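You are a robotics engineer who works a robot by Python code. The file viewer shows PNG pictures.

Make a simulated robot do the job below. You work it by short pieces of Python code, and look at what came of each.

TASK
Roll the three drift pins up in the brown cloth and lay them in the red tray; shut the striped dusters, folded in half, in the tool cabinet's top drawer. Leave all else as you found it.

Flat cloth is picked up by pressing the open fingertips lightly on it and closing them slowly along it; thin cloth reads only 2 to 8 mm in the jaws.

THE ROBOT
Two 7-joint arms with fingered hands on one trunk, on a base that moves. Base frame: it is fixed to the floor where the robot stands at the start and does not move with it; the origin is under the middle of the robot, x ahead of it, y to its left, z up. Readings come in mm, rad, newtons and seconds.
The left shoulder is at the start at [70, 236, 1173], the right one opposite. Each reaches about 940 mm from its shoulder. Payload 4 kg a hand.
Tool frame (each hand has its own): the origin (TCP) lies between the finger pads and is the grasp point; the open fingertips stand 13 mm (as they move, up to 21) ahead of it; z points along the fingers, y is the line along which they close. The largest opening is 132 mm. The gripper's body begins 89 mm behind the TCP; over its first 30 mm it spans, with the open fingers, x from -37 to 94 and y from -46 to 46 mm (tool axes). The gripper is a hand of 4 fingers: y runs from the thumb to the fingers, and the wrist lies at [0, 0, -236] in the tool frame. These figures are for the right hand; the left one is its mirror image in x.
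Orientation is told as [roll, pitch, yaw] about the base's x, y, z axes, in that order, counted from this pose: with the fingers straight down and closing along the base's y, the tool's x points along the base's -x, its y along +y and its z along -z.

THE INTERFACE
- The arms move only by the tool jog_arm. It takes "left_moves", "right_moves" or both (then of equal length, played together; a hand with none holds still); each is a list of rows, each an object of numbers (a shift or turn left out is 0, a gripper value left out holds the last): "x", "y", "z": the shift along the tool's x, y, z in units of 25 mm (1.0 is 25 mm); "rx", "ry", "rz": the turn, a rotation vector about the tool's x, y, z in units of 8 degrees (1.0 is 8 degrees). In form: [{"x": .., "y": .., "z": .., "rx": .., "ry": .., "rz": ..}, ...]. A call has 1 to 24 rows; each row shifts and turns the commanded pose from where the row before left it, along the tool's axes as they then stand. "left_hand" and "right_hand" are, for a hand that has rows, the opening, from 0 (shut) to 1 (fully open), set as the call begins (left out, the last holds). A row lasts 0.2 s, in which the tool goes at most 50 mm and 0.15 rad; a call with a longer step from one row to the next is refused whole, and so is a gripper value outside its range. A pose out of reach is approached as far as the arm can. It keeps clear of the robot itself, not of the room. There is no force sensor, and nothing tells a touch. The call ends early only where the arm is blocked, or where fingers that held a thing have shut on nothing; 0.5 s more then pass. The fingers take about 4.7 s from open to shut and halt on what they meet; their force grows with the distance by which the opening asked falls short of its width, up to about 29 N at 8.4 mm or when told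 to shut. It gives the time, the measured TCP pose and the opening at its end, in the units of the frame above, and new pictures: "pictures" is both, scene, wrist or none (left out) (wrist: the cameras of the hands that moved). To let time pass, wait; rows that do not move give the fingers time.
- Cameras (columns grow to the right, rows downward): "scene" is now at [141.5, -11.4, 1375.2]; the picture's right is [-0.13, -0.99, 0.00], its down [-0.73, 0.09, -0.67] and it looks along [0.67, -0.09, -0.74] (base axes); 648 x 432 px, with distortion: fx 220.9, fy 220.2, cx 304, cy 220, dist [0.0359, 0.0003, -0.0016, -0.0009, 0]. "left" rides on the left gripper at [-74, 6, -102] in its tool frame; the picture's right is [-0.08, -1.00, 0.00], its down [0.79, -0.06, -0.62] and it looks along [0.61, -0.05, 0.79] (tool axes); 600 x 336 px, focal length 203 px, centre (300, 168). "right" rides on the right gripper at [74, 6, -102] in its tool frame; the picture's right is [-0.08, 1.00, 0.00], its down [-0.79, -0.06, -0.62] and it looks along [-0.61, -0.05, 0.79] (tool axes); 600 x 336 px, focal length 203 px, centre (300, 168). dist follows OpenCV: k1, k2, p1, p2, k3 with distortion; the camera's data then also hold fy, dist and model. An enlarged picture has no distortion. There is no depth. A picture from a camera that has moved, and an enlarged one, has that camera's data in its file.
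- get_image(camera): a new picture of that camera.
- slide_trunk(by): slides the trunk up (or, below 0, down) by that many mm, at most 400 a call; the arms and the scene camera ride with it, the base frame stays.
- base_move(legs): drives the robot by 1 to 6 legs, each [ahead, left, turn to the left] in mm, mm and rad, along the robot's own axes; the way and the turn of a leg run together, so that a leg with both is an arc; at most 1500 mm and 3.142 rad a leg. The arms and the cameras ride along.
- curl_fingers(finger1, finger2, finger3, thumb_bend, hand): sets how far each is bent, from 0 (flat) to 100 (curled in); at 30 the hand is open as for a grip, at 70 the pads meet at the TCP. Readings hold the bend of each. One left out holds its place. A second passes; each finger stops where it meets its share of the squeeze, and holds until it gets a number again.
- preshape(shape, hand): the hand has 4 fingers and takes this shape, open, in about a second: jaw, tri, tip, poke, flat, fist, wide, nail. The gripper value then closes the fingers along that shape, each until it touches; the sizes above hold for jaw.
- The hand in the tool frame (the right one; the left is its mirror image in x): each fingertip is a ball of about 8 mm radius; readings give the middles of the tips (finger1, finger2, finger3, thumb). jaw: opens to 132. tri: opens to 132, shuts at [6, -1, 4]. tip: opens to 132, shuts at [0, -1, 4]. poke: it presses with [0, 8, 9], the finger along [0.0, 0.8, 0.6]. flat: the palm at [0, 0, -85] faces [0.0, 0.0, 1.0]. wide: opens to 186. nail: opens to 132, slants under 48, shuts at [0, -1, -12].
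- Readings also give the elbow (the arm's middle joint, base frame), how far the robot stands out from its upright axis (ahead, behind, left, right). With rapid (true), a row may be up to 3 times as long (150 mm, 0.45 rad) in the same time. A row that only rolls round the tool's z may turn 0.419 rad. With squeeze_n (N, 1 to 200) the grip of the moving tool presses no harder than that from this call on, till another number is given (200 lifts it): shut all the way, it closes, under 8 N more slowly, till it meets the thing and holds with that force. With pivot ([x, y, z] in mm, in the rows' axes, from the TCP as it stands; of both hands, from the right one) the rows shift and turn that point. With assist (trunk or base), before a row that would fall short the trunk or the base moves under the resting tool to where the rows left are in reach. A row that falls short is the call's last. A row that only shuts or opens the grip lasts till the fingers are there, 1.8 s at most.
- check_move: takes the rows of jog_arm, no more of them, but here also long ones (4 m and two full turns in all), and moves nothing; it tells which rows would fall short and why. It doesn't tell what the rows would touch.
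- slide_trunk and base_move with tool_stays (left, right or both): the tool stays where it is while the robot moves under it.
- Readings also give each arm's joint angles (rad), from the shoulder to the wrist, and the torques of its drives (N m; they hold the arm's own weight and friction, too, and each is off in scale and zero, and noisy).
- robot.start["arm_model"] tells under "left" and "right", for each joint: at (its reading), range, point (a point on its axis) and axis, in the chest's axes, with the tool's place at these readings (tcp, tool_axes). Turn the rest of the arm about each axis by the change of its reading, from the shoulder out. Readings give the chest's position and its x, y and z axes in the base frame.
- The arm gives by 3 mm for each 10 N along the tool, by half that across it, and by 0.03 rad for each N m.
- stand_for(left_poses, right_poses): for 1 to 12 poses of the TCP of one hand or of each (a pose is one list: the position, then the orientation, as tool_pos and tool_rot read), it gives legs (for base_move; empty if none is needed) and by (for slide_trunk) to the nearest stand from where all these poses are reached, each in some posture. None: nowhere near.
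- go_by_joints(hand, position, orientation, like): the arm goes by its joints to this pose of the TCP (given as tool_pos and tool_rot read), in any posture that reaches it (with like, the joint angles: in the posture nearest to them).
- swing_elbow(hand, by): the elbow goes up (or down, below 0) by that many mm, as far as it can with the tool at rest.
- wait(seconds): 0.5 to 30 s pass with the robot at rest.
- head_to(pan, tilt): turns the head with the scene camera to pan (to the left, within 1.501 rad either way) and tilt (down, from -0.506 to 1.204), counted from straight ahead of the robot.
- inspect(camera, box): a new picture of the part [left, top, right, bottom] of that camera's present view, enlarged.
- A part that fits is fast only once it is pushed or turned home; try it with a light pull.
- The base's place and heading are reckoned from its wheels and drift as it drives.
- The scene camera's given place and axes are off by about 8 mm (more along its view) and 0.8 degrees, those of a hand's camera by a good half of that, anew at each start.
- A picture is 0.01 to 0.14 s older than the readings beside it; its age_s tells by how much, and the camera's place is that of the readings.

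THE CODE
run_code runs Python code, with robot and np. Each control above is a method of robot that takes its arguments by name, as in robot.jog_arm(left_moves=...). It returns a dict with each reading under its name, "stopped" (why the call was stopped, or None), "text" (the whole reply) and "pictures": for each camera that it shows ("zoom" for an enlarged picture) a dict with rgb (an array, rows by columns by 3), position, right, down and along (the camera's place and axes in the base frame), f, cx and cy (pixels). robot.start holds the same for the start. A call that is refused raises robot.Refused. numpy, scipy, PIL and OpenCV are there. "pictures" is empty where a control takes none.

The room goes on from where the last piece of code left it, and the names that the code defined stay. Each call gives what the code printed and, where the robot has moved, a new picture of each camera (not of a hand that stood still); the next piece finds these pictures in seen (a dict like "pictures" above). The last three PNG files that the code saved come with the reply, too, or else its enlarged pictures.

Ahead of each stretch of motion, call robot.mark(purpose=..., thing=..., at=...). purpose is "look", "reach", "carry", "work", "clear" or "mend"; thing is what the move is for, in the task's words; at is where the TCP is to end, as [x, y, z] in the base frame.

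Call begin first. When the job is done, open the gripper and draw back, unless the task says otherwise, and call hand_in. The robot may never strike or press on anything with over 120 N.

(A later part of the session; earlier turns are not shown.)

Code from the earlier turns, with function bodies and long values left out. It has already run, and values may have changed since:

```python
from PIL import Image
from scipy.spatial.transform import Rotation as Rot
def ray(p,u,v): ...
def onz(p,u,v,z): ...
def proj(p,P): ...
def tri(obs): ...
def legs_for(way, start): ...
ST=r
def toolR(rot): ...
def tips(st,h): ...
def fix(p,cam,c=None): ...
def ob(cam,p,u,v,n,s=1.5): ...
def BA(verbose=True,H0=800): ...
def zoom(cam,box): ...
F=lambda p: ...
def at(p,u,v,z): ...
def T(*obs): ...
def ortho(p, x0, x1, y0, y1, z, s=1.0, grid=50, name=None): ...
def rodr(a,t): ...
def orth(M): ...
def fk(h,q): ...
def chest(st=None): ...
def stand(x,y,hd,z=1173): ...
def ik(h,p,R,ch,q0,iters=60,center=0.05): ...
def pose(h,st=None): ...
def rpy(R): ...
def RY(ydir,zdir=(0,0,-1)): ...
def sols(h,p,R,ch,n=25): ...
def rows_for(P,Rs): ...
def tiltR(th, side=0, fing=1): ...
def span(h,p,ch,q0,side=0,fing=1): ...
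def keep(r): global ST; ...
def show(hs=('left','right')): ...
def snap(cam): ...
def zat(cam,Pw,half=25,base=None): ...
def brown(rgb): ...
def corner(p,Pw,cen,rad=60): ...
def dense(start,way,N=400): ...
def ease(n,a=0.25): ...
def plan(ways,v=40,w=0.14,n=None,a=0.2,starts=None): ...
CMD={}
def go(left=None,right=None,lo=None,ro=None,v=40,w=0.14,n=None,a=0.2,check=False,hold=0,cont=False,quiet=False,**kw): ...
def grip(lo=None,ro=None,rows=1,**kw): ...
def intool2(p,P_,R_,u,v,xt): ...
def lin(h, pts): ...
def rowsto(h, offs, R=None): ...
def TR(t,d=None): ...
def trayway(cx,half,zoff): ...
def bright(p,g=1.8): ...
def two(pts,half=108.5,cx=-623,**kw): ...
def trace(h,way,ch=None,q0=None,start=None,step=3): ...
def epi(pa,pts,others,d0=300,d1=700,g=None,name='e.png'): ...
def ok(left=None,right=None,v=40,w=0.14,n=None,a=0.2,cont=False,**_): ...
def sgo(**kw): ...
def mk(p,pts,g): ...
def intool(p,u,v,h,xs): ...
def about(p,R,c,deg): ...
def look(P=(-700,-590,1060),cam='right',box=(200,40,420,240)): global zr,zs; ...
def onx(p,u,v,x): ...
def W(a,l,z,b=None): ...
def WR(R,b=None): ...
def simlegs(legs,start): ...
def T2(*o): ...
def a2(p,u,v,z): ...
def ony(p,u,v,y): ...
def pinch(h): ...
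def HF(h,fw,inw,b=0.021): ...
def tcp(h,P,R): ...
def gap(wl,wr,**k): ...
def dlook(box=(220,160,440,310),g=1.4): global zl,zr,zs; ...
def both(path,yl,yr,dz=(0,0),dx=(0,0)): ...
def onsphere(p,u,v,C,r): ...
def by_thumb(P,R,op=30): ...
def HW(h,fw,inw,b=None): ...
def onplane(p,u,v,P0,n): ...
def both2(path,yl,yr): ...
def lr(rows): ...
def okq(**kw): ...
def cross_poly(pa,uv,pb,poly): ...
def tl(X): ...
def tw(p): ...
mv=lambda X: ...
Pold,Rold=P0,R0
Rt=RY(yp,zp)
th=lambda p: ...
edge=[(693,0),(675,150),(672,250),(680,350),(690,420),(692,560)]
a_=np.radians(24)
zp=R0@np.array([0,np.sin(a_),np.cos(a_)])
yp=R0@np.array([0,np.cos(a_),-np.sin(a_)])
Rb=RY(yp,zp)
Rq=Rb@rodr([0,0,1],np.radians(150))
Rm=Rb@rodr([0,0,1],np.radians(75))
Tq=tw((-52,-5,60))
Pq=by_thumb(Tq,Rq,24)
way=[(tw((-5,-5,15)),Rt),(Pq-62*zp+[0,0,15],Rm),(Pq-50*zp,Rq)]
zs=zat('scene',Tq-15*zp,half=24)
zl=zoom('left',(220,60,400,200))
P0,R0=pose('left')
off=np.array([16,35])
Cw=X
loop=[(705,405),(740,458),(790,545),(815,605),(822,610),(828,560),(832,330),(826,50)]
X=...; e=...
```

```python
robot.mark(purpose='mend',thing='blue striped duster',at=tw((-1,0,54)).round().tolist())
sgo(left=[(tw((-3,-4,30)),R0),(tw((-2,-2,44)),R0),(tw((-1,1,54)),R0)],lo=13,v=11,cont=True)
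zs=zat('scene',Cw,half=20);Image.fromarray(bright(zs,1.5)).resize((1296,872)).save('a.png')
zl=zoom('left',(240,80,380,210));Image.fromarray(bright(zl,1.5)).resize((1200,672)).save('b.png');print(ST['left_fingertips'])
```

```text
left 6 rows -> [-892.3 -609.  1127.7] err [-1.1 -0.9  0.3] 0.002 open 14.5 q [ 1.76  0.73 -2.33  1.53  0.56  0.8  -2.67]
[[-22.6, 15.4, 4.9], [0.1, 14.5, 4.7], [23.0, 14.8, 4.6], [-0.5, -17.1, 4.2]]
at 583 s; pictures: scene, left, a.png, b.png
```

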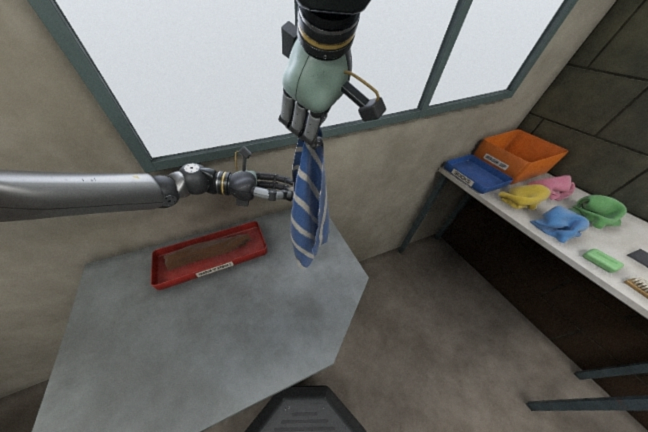

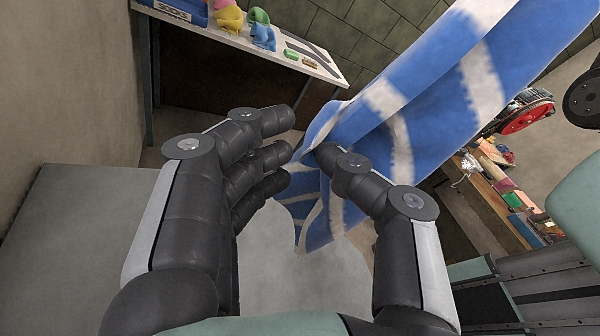

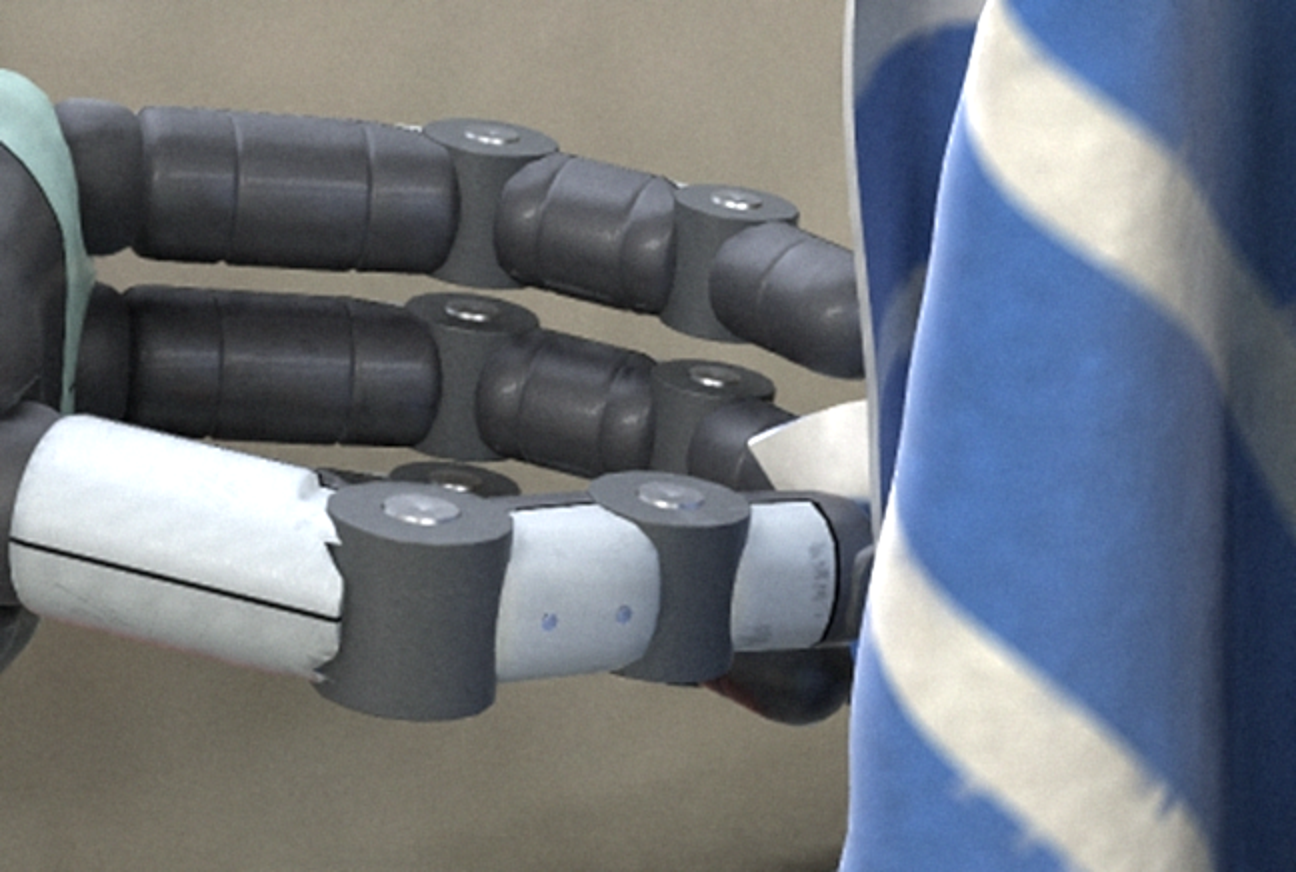

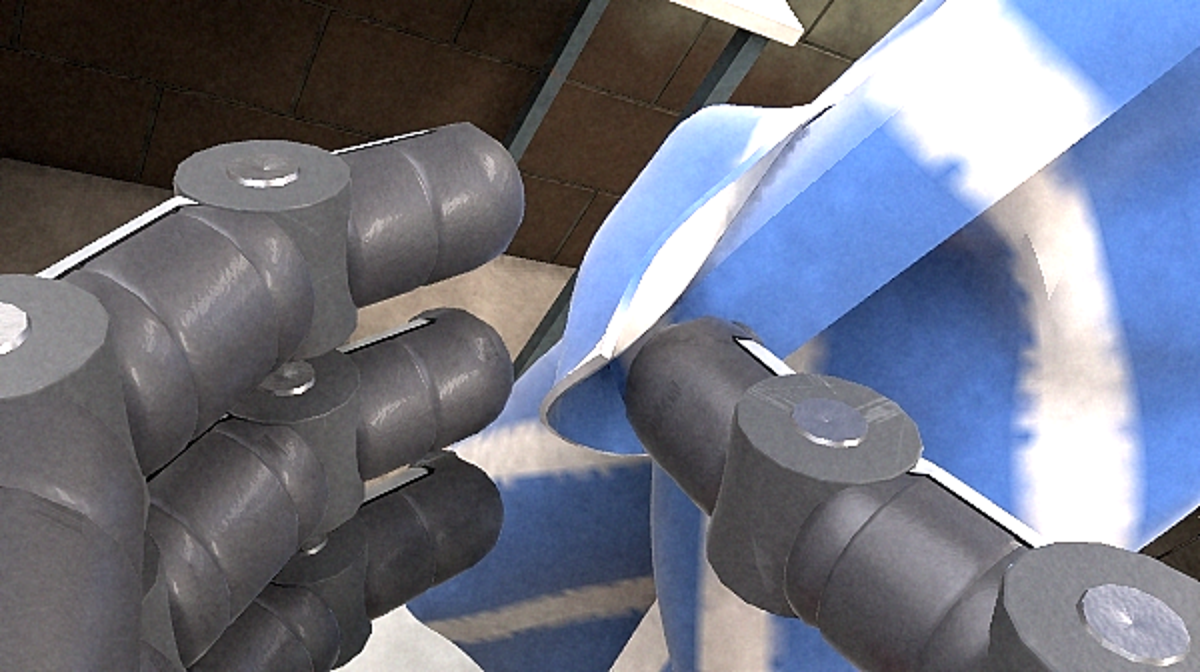

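```python
P0,R0=pose('left');off=np.array([19,42])
X,e=T2((zs,*(np.array((750,440))-off)),(zl,605,352));print('C',(R0.T@(X-P0)).round(1),e)
print(intool(zl,543/2,412/2,'left',[6,10,14]))
```

```text
C [-9.8 -2.  -3.7] [0.9 0.9]
[array([6. , 3.9, 8. ]), array([10. ,  3.7, 13.5]), array([14. ,  3.5, 19. ])]
at 583 s; pictures: none, as the robot has not moved
```

```python
sgo(left=[(tw((-6,10,1)),R0)],n=3,cont=True)
keep(robot.wait(seconds=0.6))
zs=zat('scene',Cw,half=20);Image.fromarray(bright(zs,1.5)).resize((1296,872)).save('a.png')
zl=zoom('left',(240,80,380,210));Image.fromarray(bright(zl,1.5)).resize((1200,672)).save('b.png')
```

```text
left 3 rows -> [-899.1 -619.2 1130.1] err [-0.9 -0.2  1. ] 0.002 open 14.5 q [ 1.74  0.71 -2.3   1.48  0.56  0.82 -2.65]
at 585 s; pictures: scene, left, a.png, b.png
```

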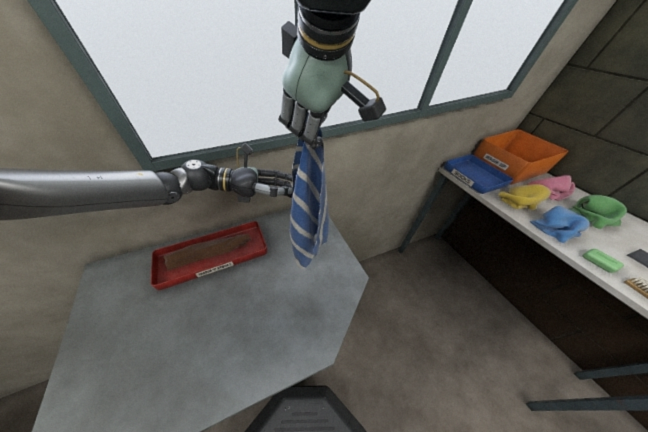

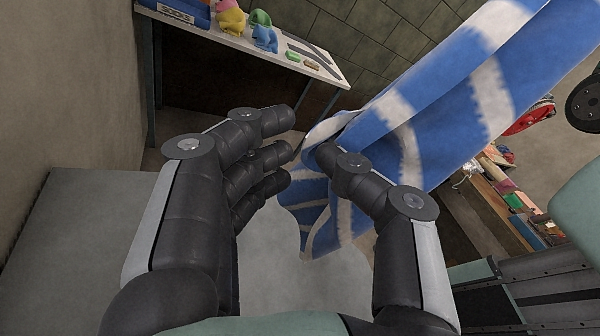

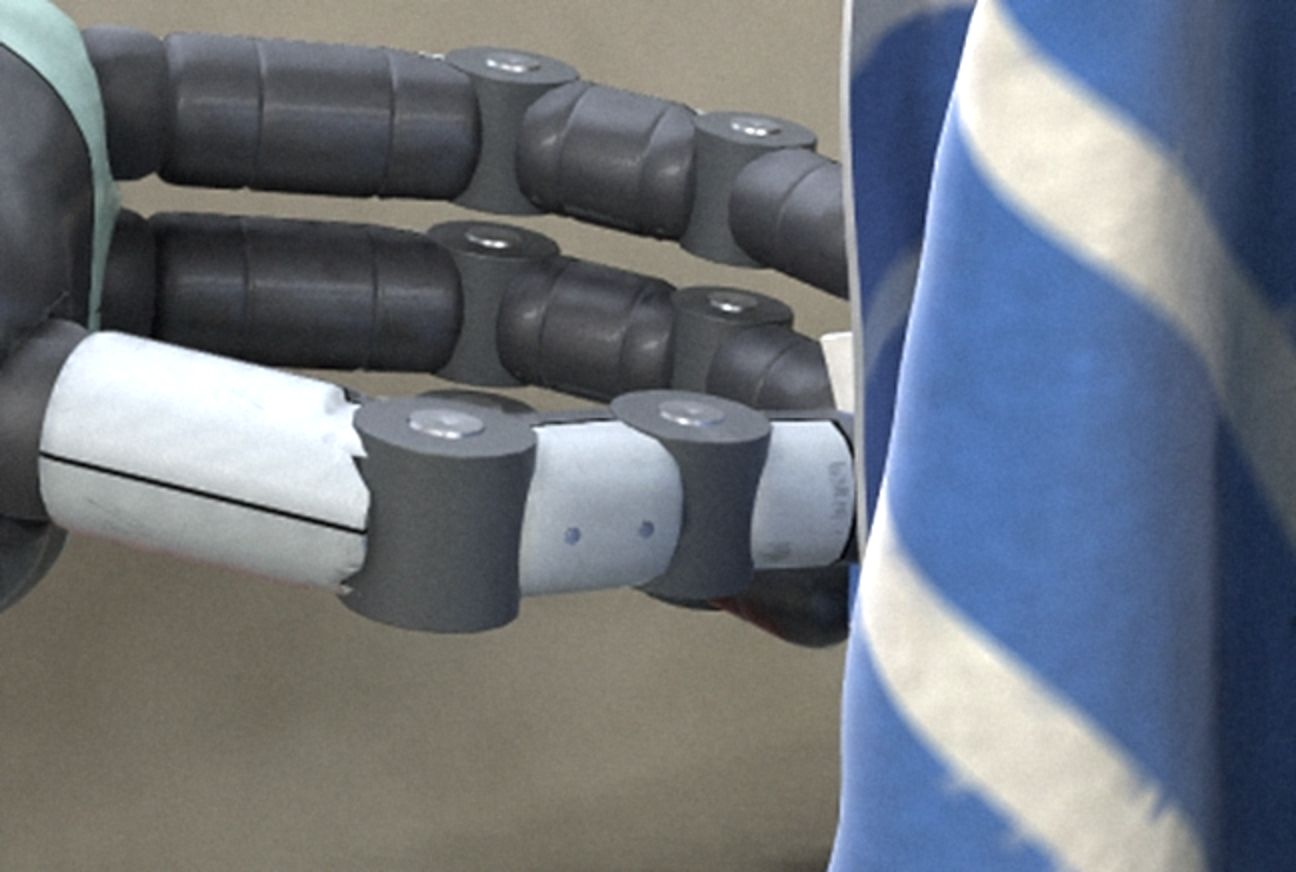

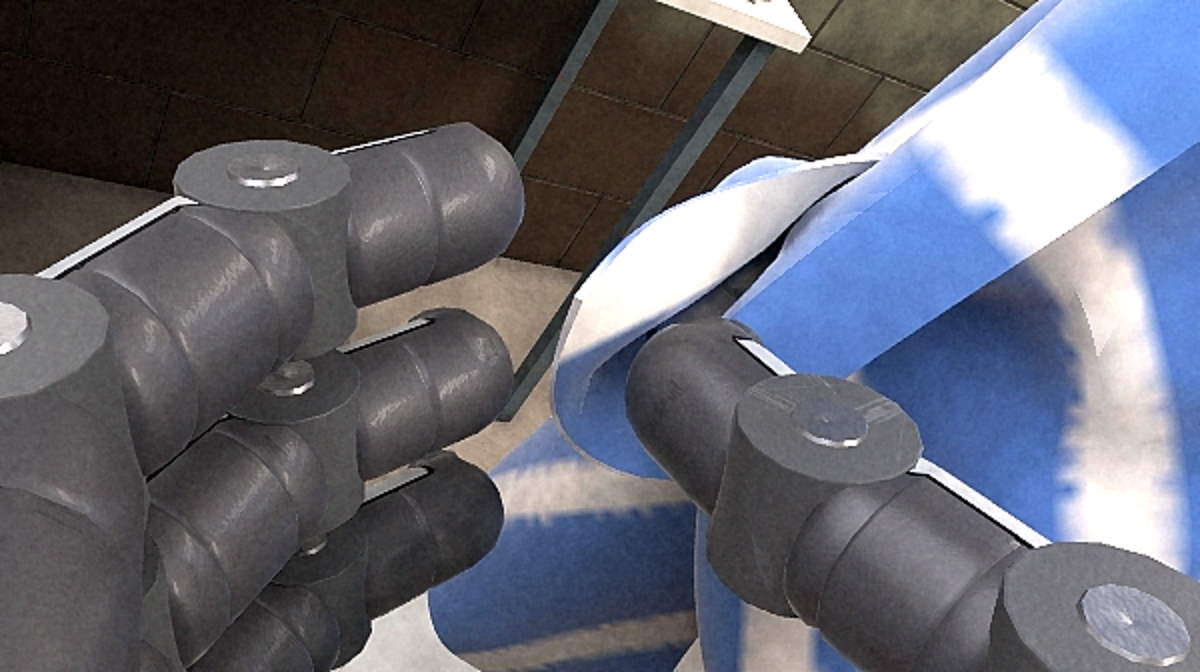

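```python
Th=tips(ST,'left')[3];pr,Rr_=CMD['right']
wr=[]
for a in (15,30,45):
    Z=rodr([0,0,1],np.radians(a));wr.append((Th+Z@(pr-Th),Z@Rr_))
robot.mark(purpose='mend',thing='blue striped duster',at=wr[-1][0].round().tolist())
sgo(right=wr,w=0.075,cont=True)
keep(robot.wait(seconds=0.6))
zs=zat('scene',Th,half=22);Image.fromarray(bright(zs,1.5)).resize((1296,872)).save('a.png')
zl=zoom('left',(240,80,380,210));Image.fromarray(bright(zl,1.5)).resize((1200,672)).save('b.png')
```

```text
right 12 rows -> [-962.9 -557.4 1324.8] err [ 0.4 -1.2 -0.2] 0.004 open 13.9 q [ 2.48  0.5  -1.95  1.67 -1.02  0.62 -0.27]
at 590 s; pictures: scene, right, a.png, b.png
```

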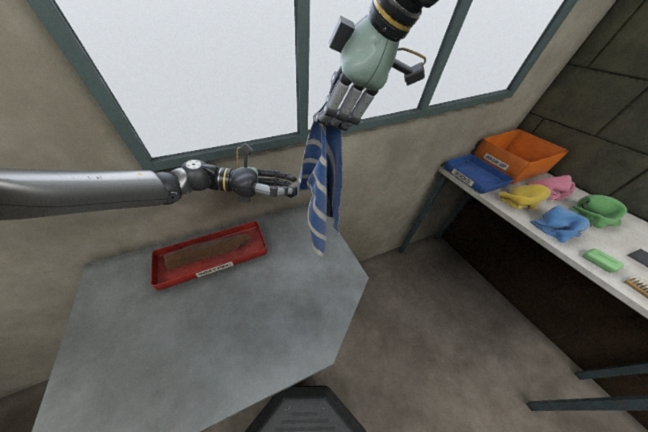

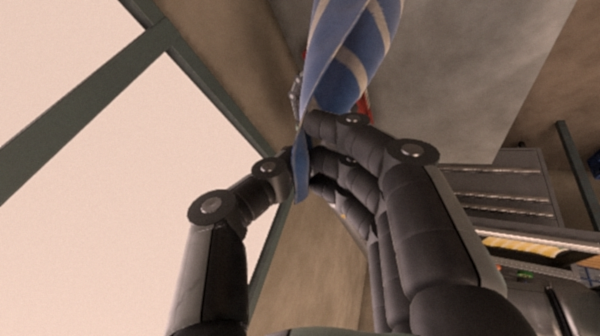

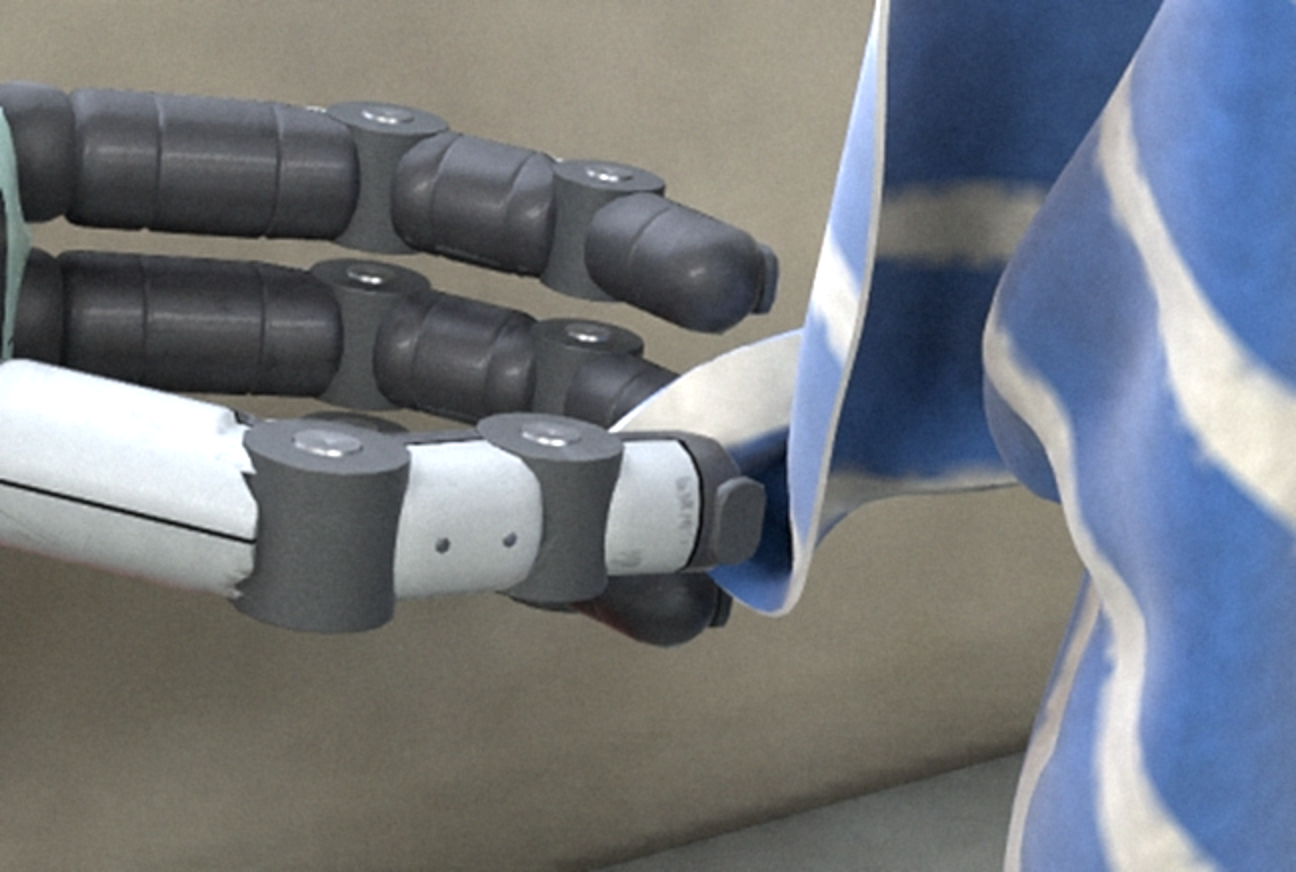

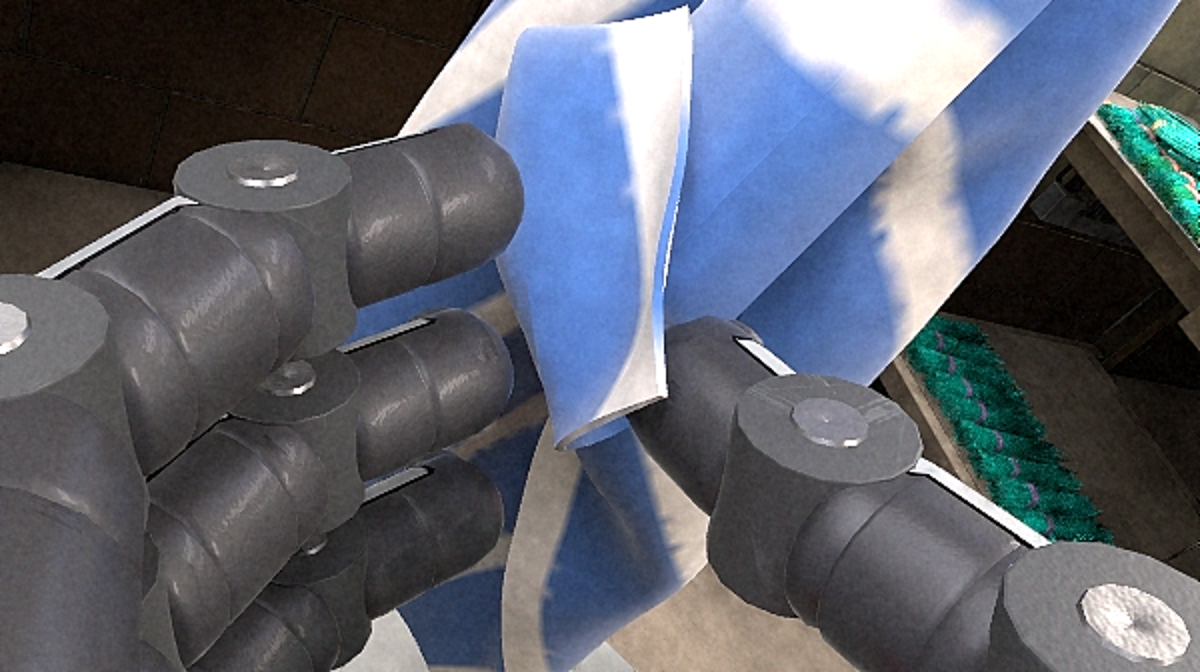

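```python
P0,R0=pose('left');off=np.array([17,38])
X,e=cross_poly(zl,(665,397),zs,[(570,465),(610,430),(670,380)]);print('C',(R0.T@(X-P0)).round(1),e)
for uv in ((660,290),(680,150)):
    X,e=cross_poly(zl,uv,zs,[(610,430),(670,380),(740,348),(800,330),(860,322)]);print('long',(R0.T@(X-P0)).round(1),e)
X,e=cross_poly(zl,(558,446),zs,[(640,500),(712,570),(750,605),(780,613)]);print('short',(R0.T@(X-P0)).round(1),e)
sgo(left=[(tw((-2,0,6)),R0)],n=3,cont=True)
zs=zat('scene',Th,half=22);Image.fromarray(bright(zs,1.5)).resize((1296,872)).save('a.png')
zl=zoom('left',(240,80,380,210));Image.fromarray(bright(zl,1.5)).resize((1200,672)).save('b.png')
```

```text
C [-6.1 -9.  -4.2] 0.0
long [-14.4  -7.9   4.5] 0.0
long [-23.6 -10.3  21.6] 0.0
short [20.3  0.8 20.1] 0.0
left 3 rows -> [-906.1 -617.3 1131.9] err [-0.7 -0.1  1.2] 0.0 open 14.5 q [ 1.74  0.7  -2.3   1.48  0.56  0.81 -2.65]
at 591 s; pictures: scene, left, a.png, b.png
```

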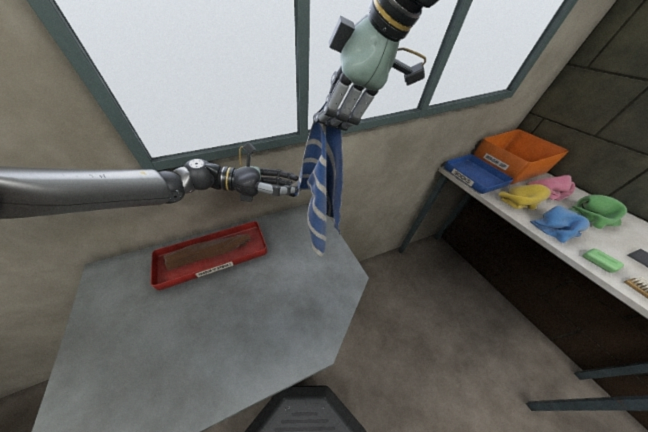

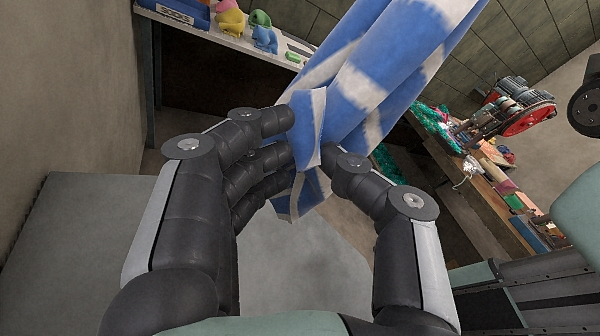

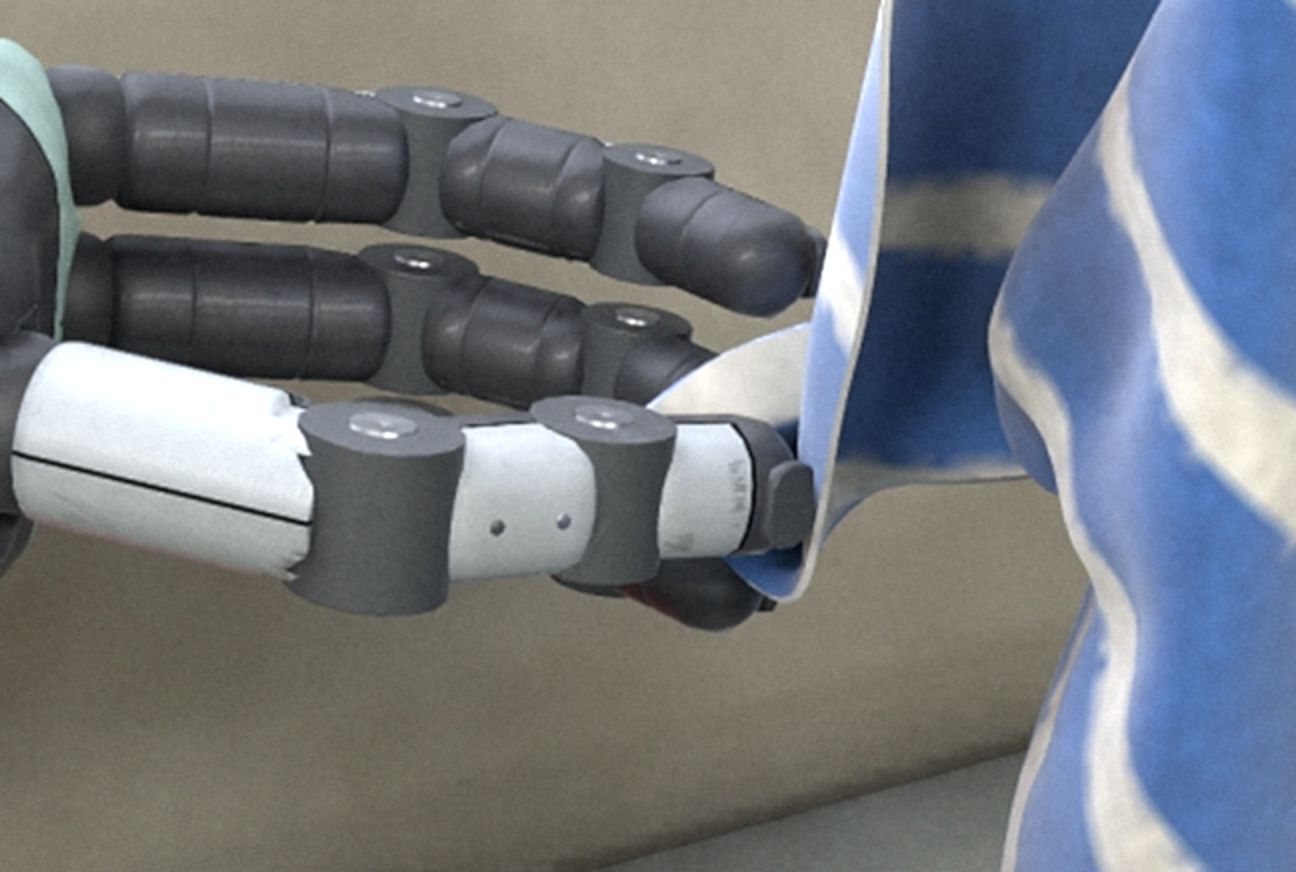

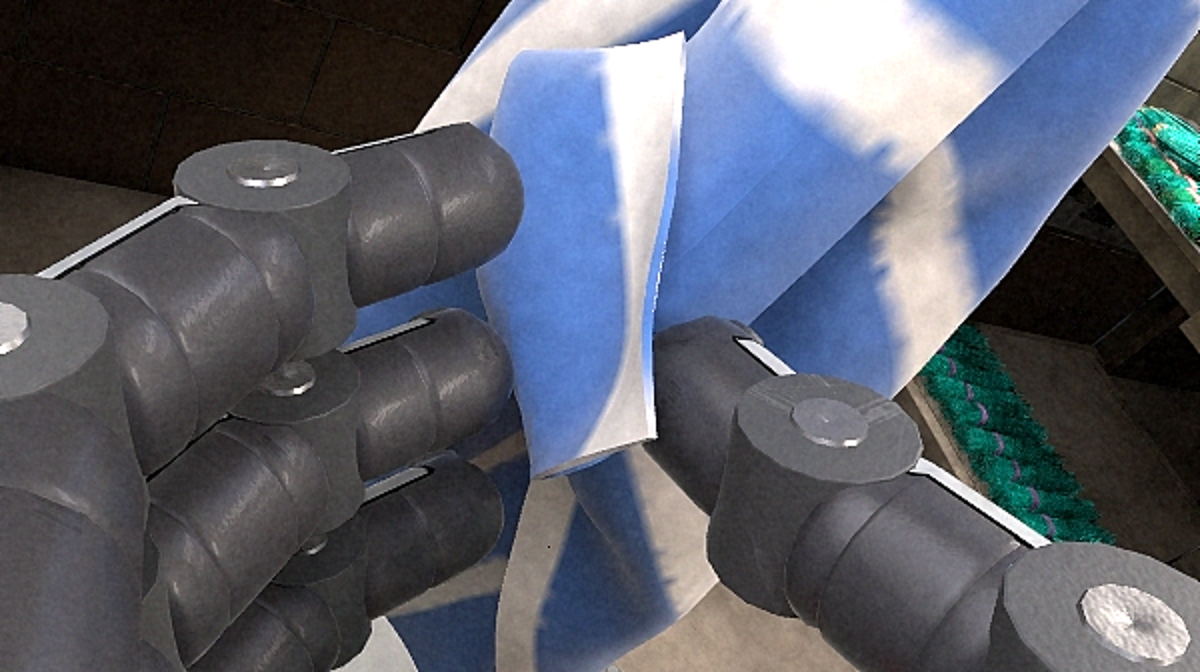

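```python
pinch('left')
Pl,Rl_=pose('left');pr=pose('right')[0];lf=WR(np.eye(3))[:,1];ah=WR(np.eye(3))[:,0]
Re=HW('left',8,72);print(Rot.from_matrix(Rl_.T@Re).as_rotvec().round(2))
Rm=Rl_@rodr([0,0,1],np.radians(-75))
Pe=pr+140*lf+10*ah+[0,0,-195];Pm=Pl+25*lf+8*ah+[0,0,-18]
wl=[(Pm,Rm),(Pe,Re)];print(np.linalg.norm(Pl-pr),np.linalg.norm(Pm-pr),np.linalg.norm(Pe-pr));trace('left',wl)
robot.mark(purpose='mend',thing='blue striped duster',at=Pe.round().tolist())
sgo(left=wl,w=0.14,cont=True)
keep(robot.wait(seconds=0.6))
zs=zat('scene',(Pe+pr)/2+[0,0,-50],half=70);Image.fromarray(bright(zs,1.5)).resize((1296,872)).save('a.png')
zl=zoom('left',(210,60,410,230));Image.fromarray(bright(zl,1.5)).resize((1200,672)).save('b.png')
```

```text
left [70.0, 70.0, 70.0, 69.0] [[-22.6, 7.8, 4.8], [0.1, 9.0, 4.1], [23.3, 8.0, 5.1], [0.3, -10.2, 2.6]] gap 19.3
[-0.18 -0.14 -2.73]
210.4293230517078 237.85116373450327 240.26027553467927
left worst 0.0 margin 0.29 q [ 1.21  0.95 -1.2   1.63 -0.72  0.71 -0.61] elbow [-344. -500. 1231.]
left 23 rows -> [-837.2 -619.7 1130.9] err [-0.   0.3  0.7] 0.003 open 14.1 q [ 1.57  1.   -1.76  1.69 -0.28  0.78 -0.38]
at 598 s; pictures: scene, left, a.png, b.png
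```

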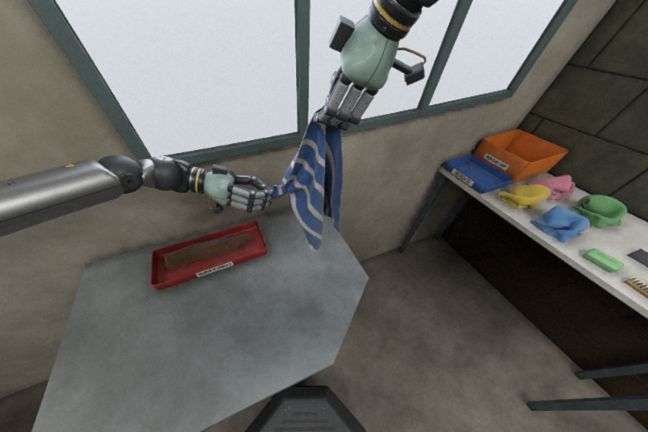

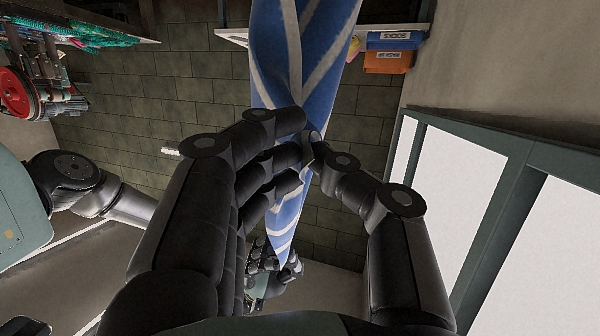

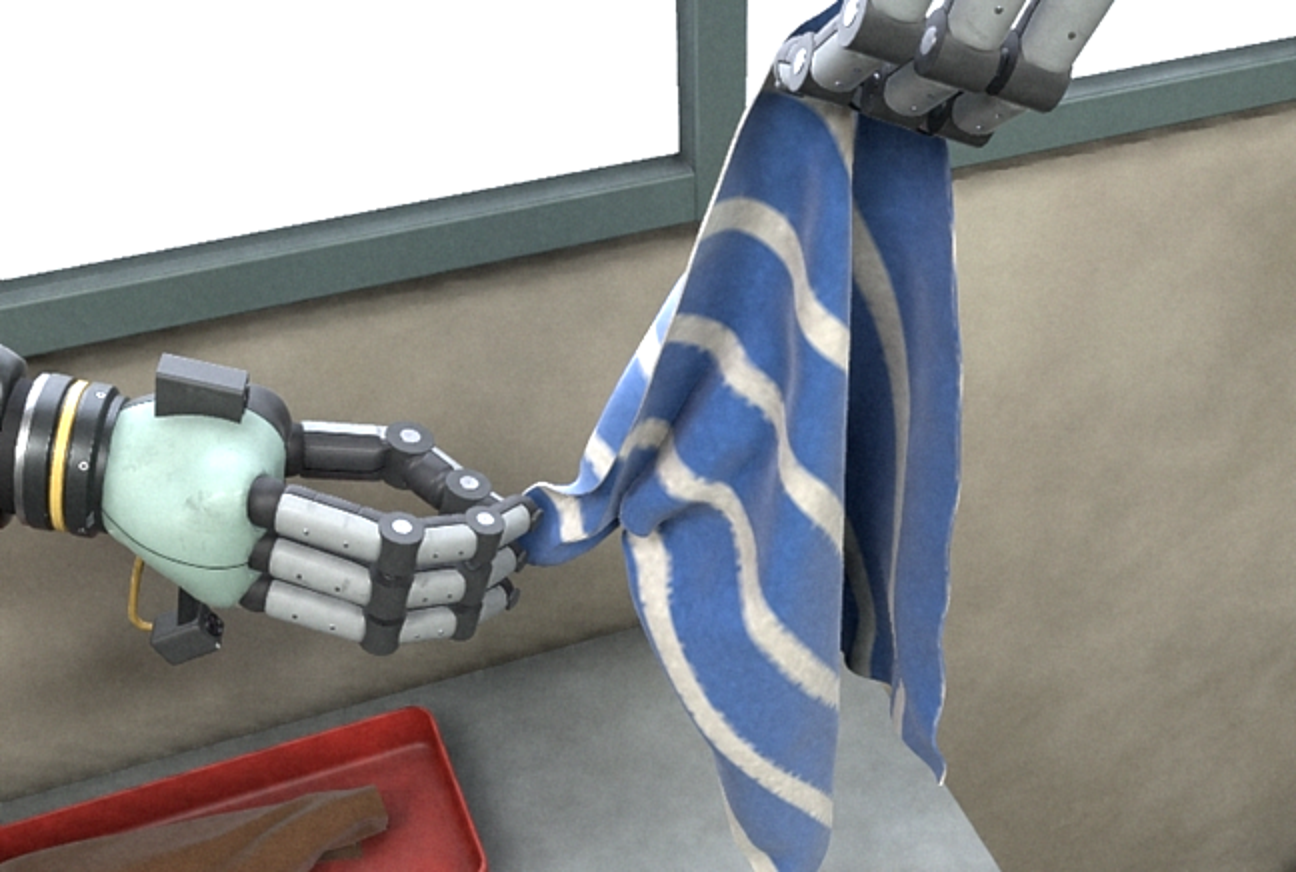

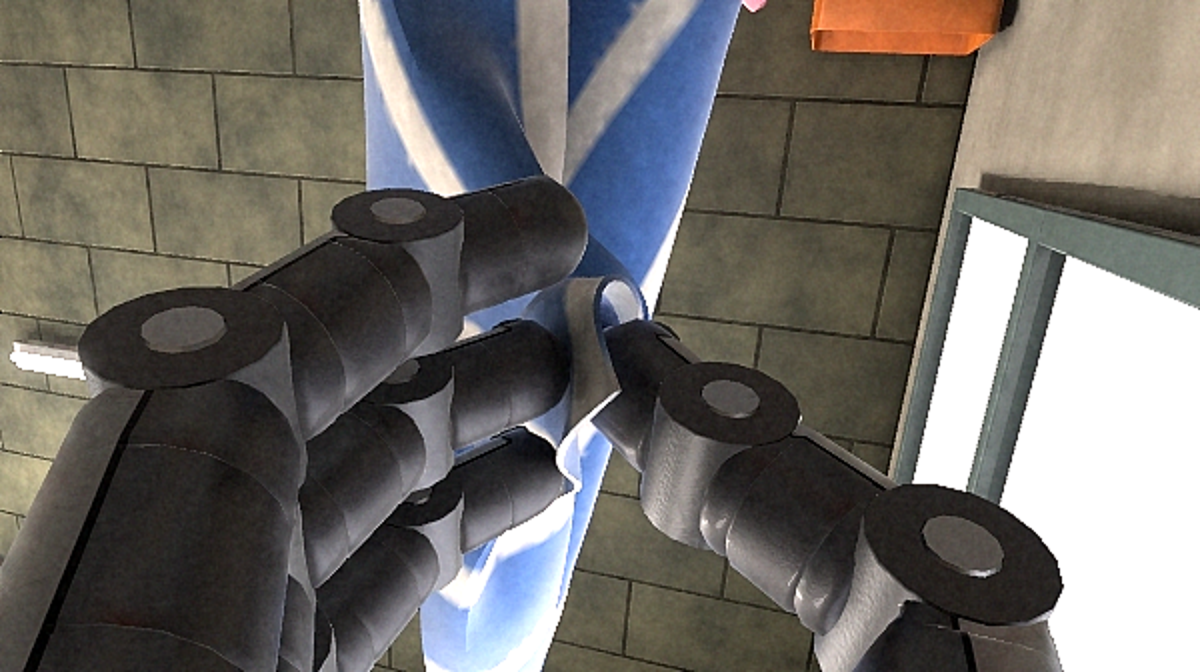

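```python
wl=[(W(530,175,1205),HW('left',10,50)),(W(500,128,1292),HW('left',12,28))]
wr=[(W(545,-65,1308),HW('right',17,19)),(W(500,-122,1289),HW('right',12,16))]
print(gap(wl,wr,v=24,w=0.1))
robot.mark(purpose='work',thing='blue striped duster',at=W(500,128,1292).round().tolist())
sgo(left=wl,right=wr,v=24,w=0.1,cont=True)
keep(robot.wait(seconds=0.8))
zs=zat('scene',W(500,0,1150),half=90);Image.fromarray(bright(zs,1.4)).resize((1296,872)).save('a.png')
zr=zoom('right',(190,0,410,260));zl=zoom('left',(190,30,410,260))
Image.fromarray(np.vstack([bright(zl,1.5),bright(zr,1.3)])).resize((1200,1344)).save('b.png')
```

```text
[236. 237. 241. 247. 254. 262. 268. 267. 265. 261. 256. 250. 247.]
left 12 rows -> [-769.3 -555.3 1292.2] err [-0.8  0.8  0.2] 0.005 open 14.1 q [ 2.34  0.88 -1.72  1.94 -1.22  0.63 -0.21]
right 12 rows -> [-998.7 -462.3 1289.2] err [ 0.9 -1.5  0.2] 0.003 open 13.9 q [ 2.55  0.66 -1.97  1.91 -1.16  0.68 -0.17]
at 602 s; pictures: scene, right, left, a.png, b.png
```

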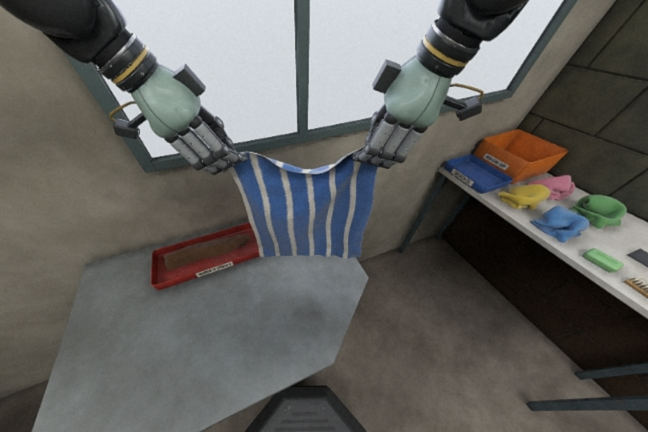

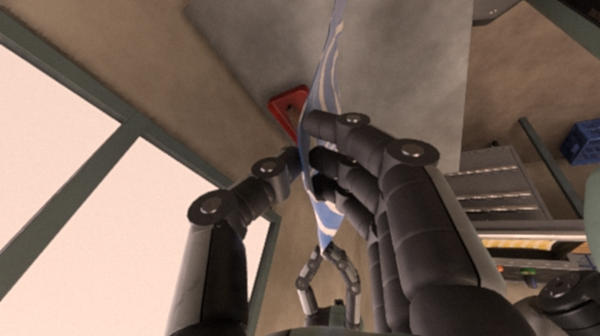

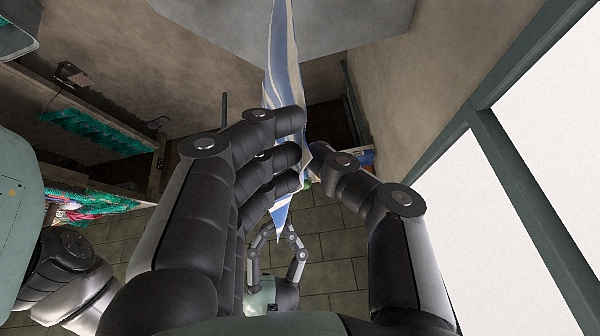

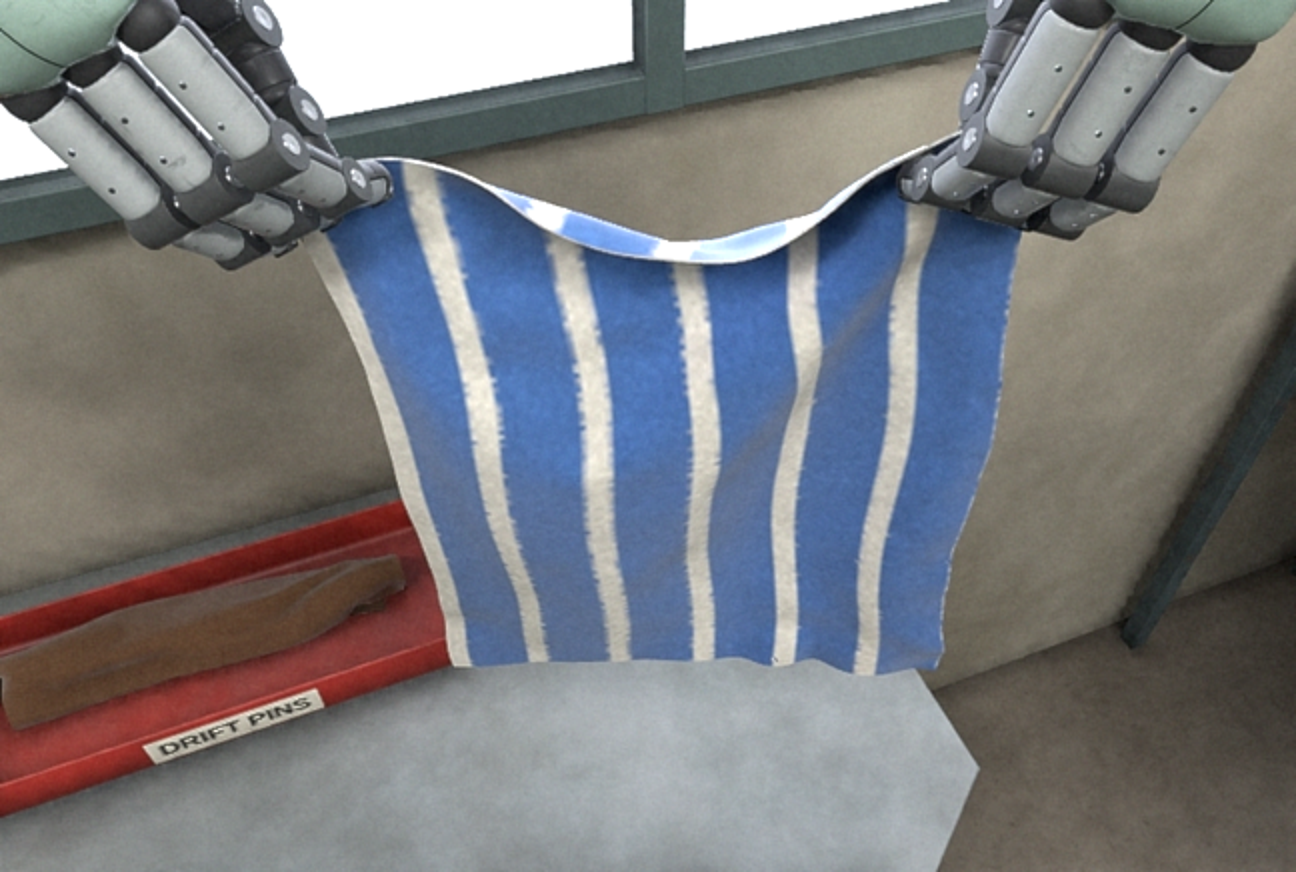

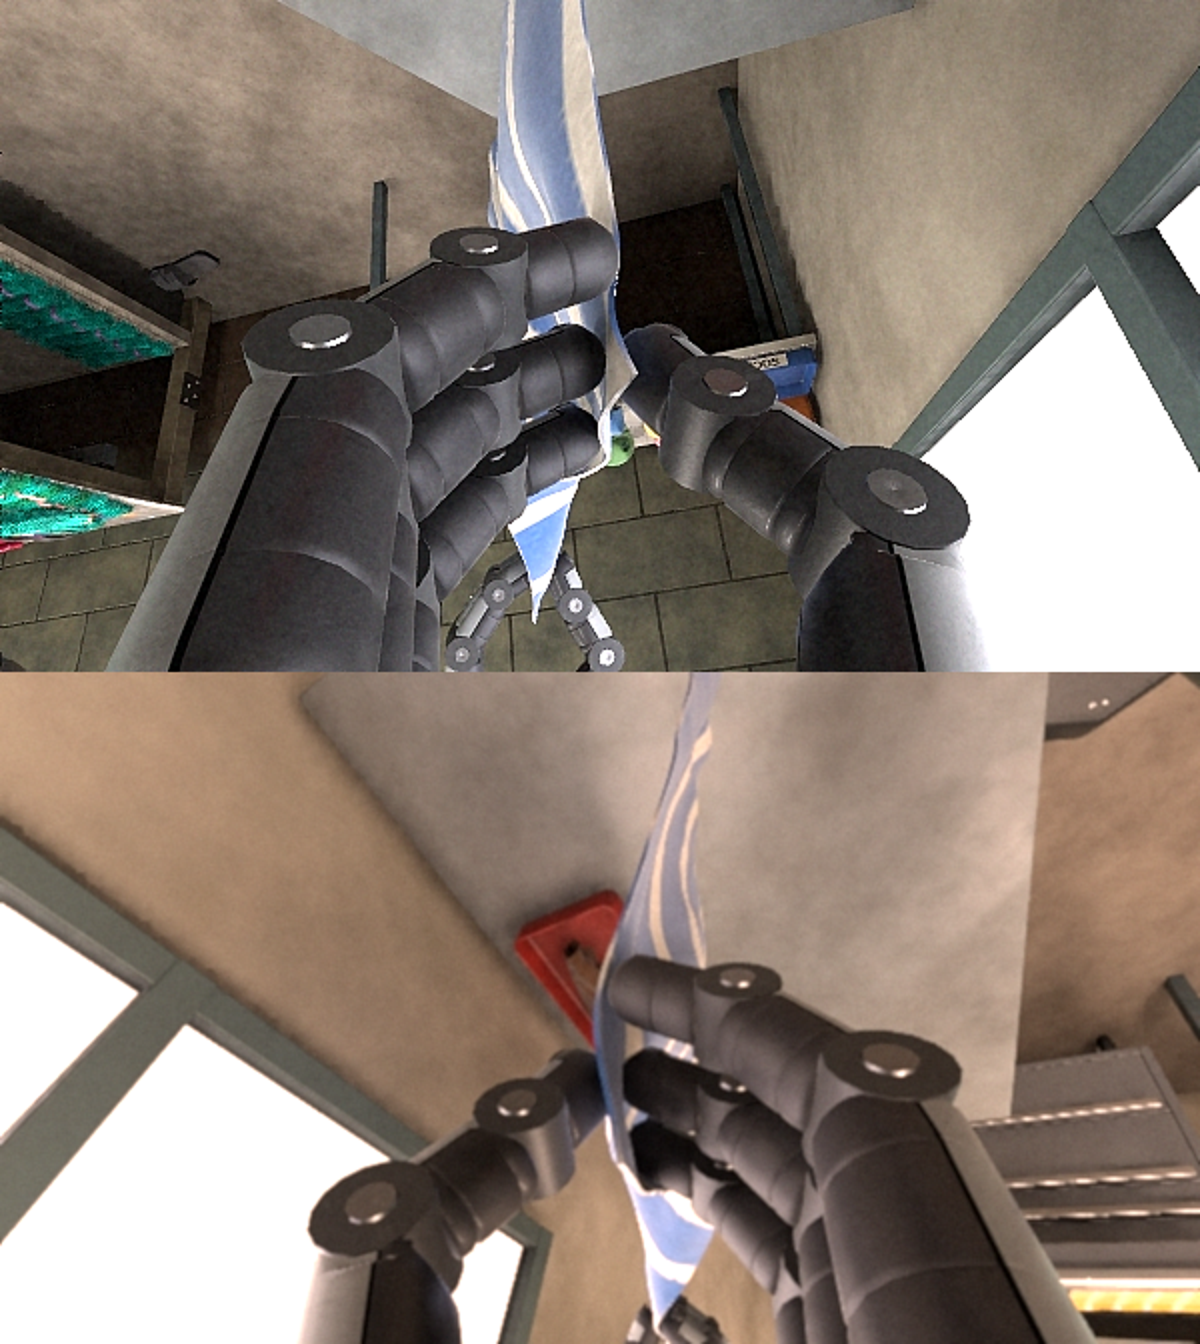

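```python
z2=zoom('left',(265,115,345,195));z3=zoom('right',(265,115,345,215))
Image.fromarray(np.vstack([bright(z2,1.7),bright(z3,1.5)])).resize((1200,1344)).save('b.png')
z1=zat('scene',pose('left')[0],half=26);Image.fromarray(bright(z1,1.5)).resize((1296,872)).save('a.png')
print(ST['left_fingertips'],ST['right_fingertips'])
pl_=pose('left')[0];pr=pose('right')[0]
def onplane(p,u,v,P,nrm):
    o,d=ray(F(p),u/2,v/2);return o+d*((P-o)@nrm)/(d@nrm)
ah=WR(np.eye(3))[:,0];Rb_=WR(np.eye(3))
for nm,uv in (('BL',(455,667)),('BR',(938,666)),('topmid',(690,262)),('Ledge',(315,262)),('Redge',(1020,235))):
    X=onplane(zs,*uv,(pl_+pr)/2+4*pose('left')[1][:,2],ah);print(nm,(Rb_.T@(X-W(0,0,0))).round(0))
```

```text
[[-22.6, 7.8, 4.8], [0.1, 9.0, 4.1], [23.3, 8.0, 5.1], [0.3, -10.2, 2.6]] [[23.9, 7.9, 4.8], [0.2, 7.9, 3.8], [-23.1, 8.2, 4.9], [-0.2, -8.9, 3.7]]
BL [501. 121. 948.]
BR [ 501. -176.  942.]
topmid [ 501.  -18. 1249.]
Ledge [ 501.  133. 1251.]
Redge [ 501. -149. 1260.]
at 602 s; pictures: b.png, a.png
```

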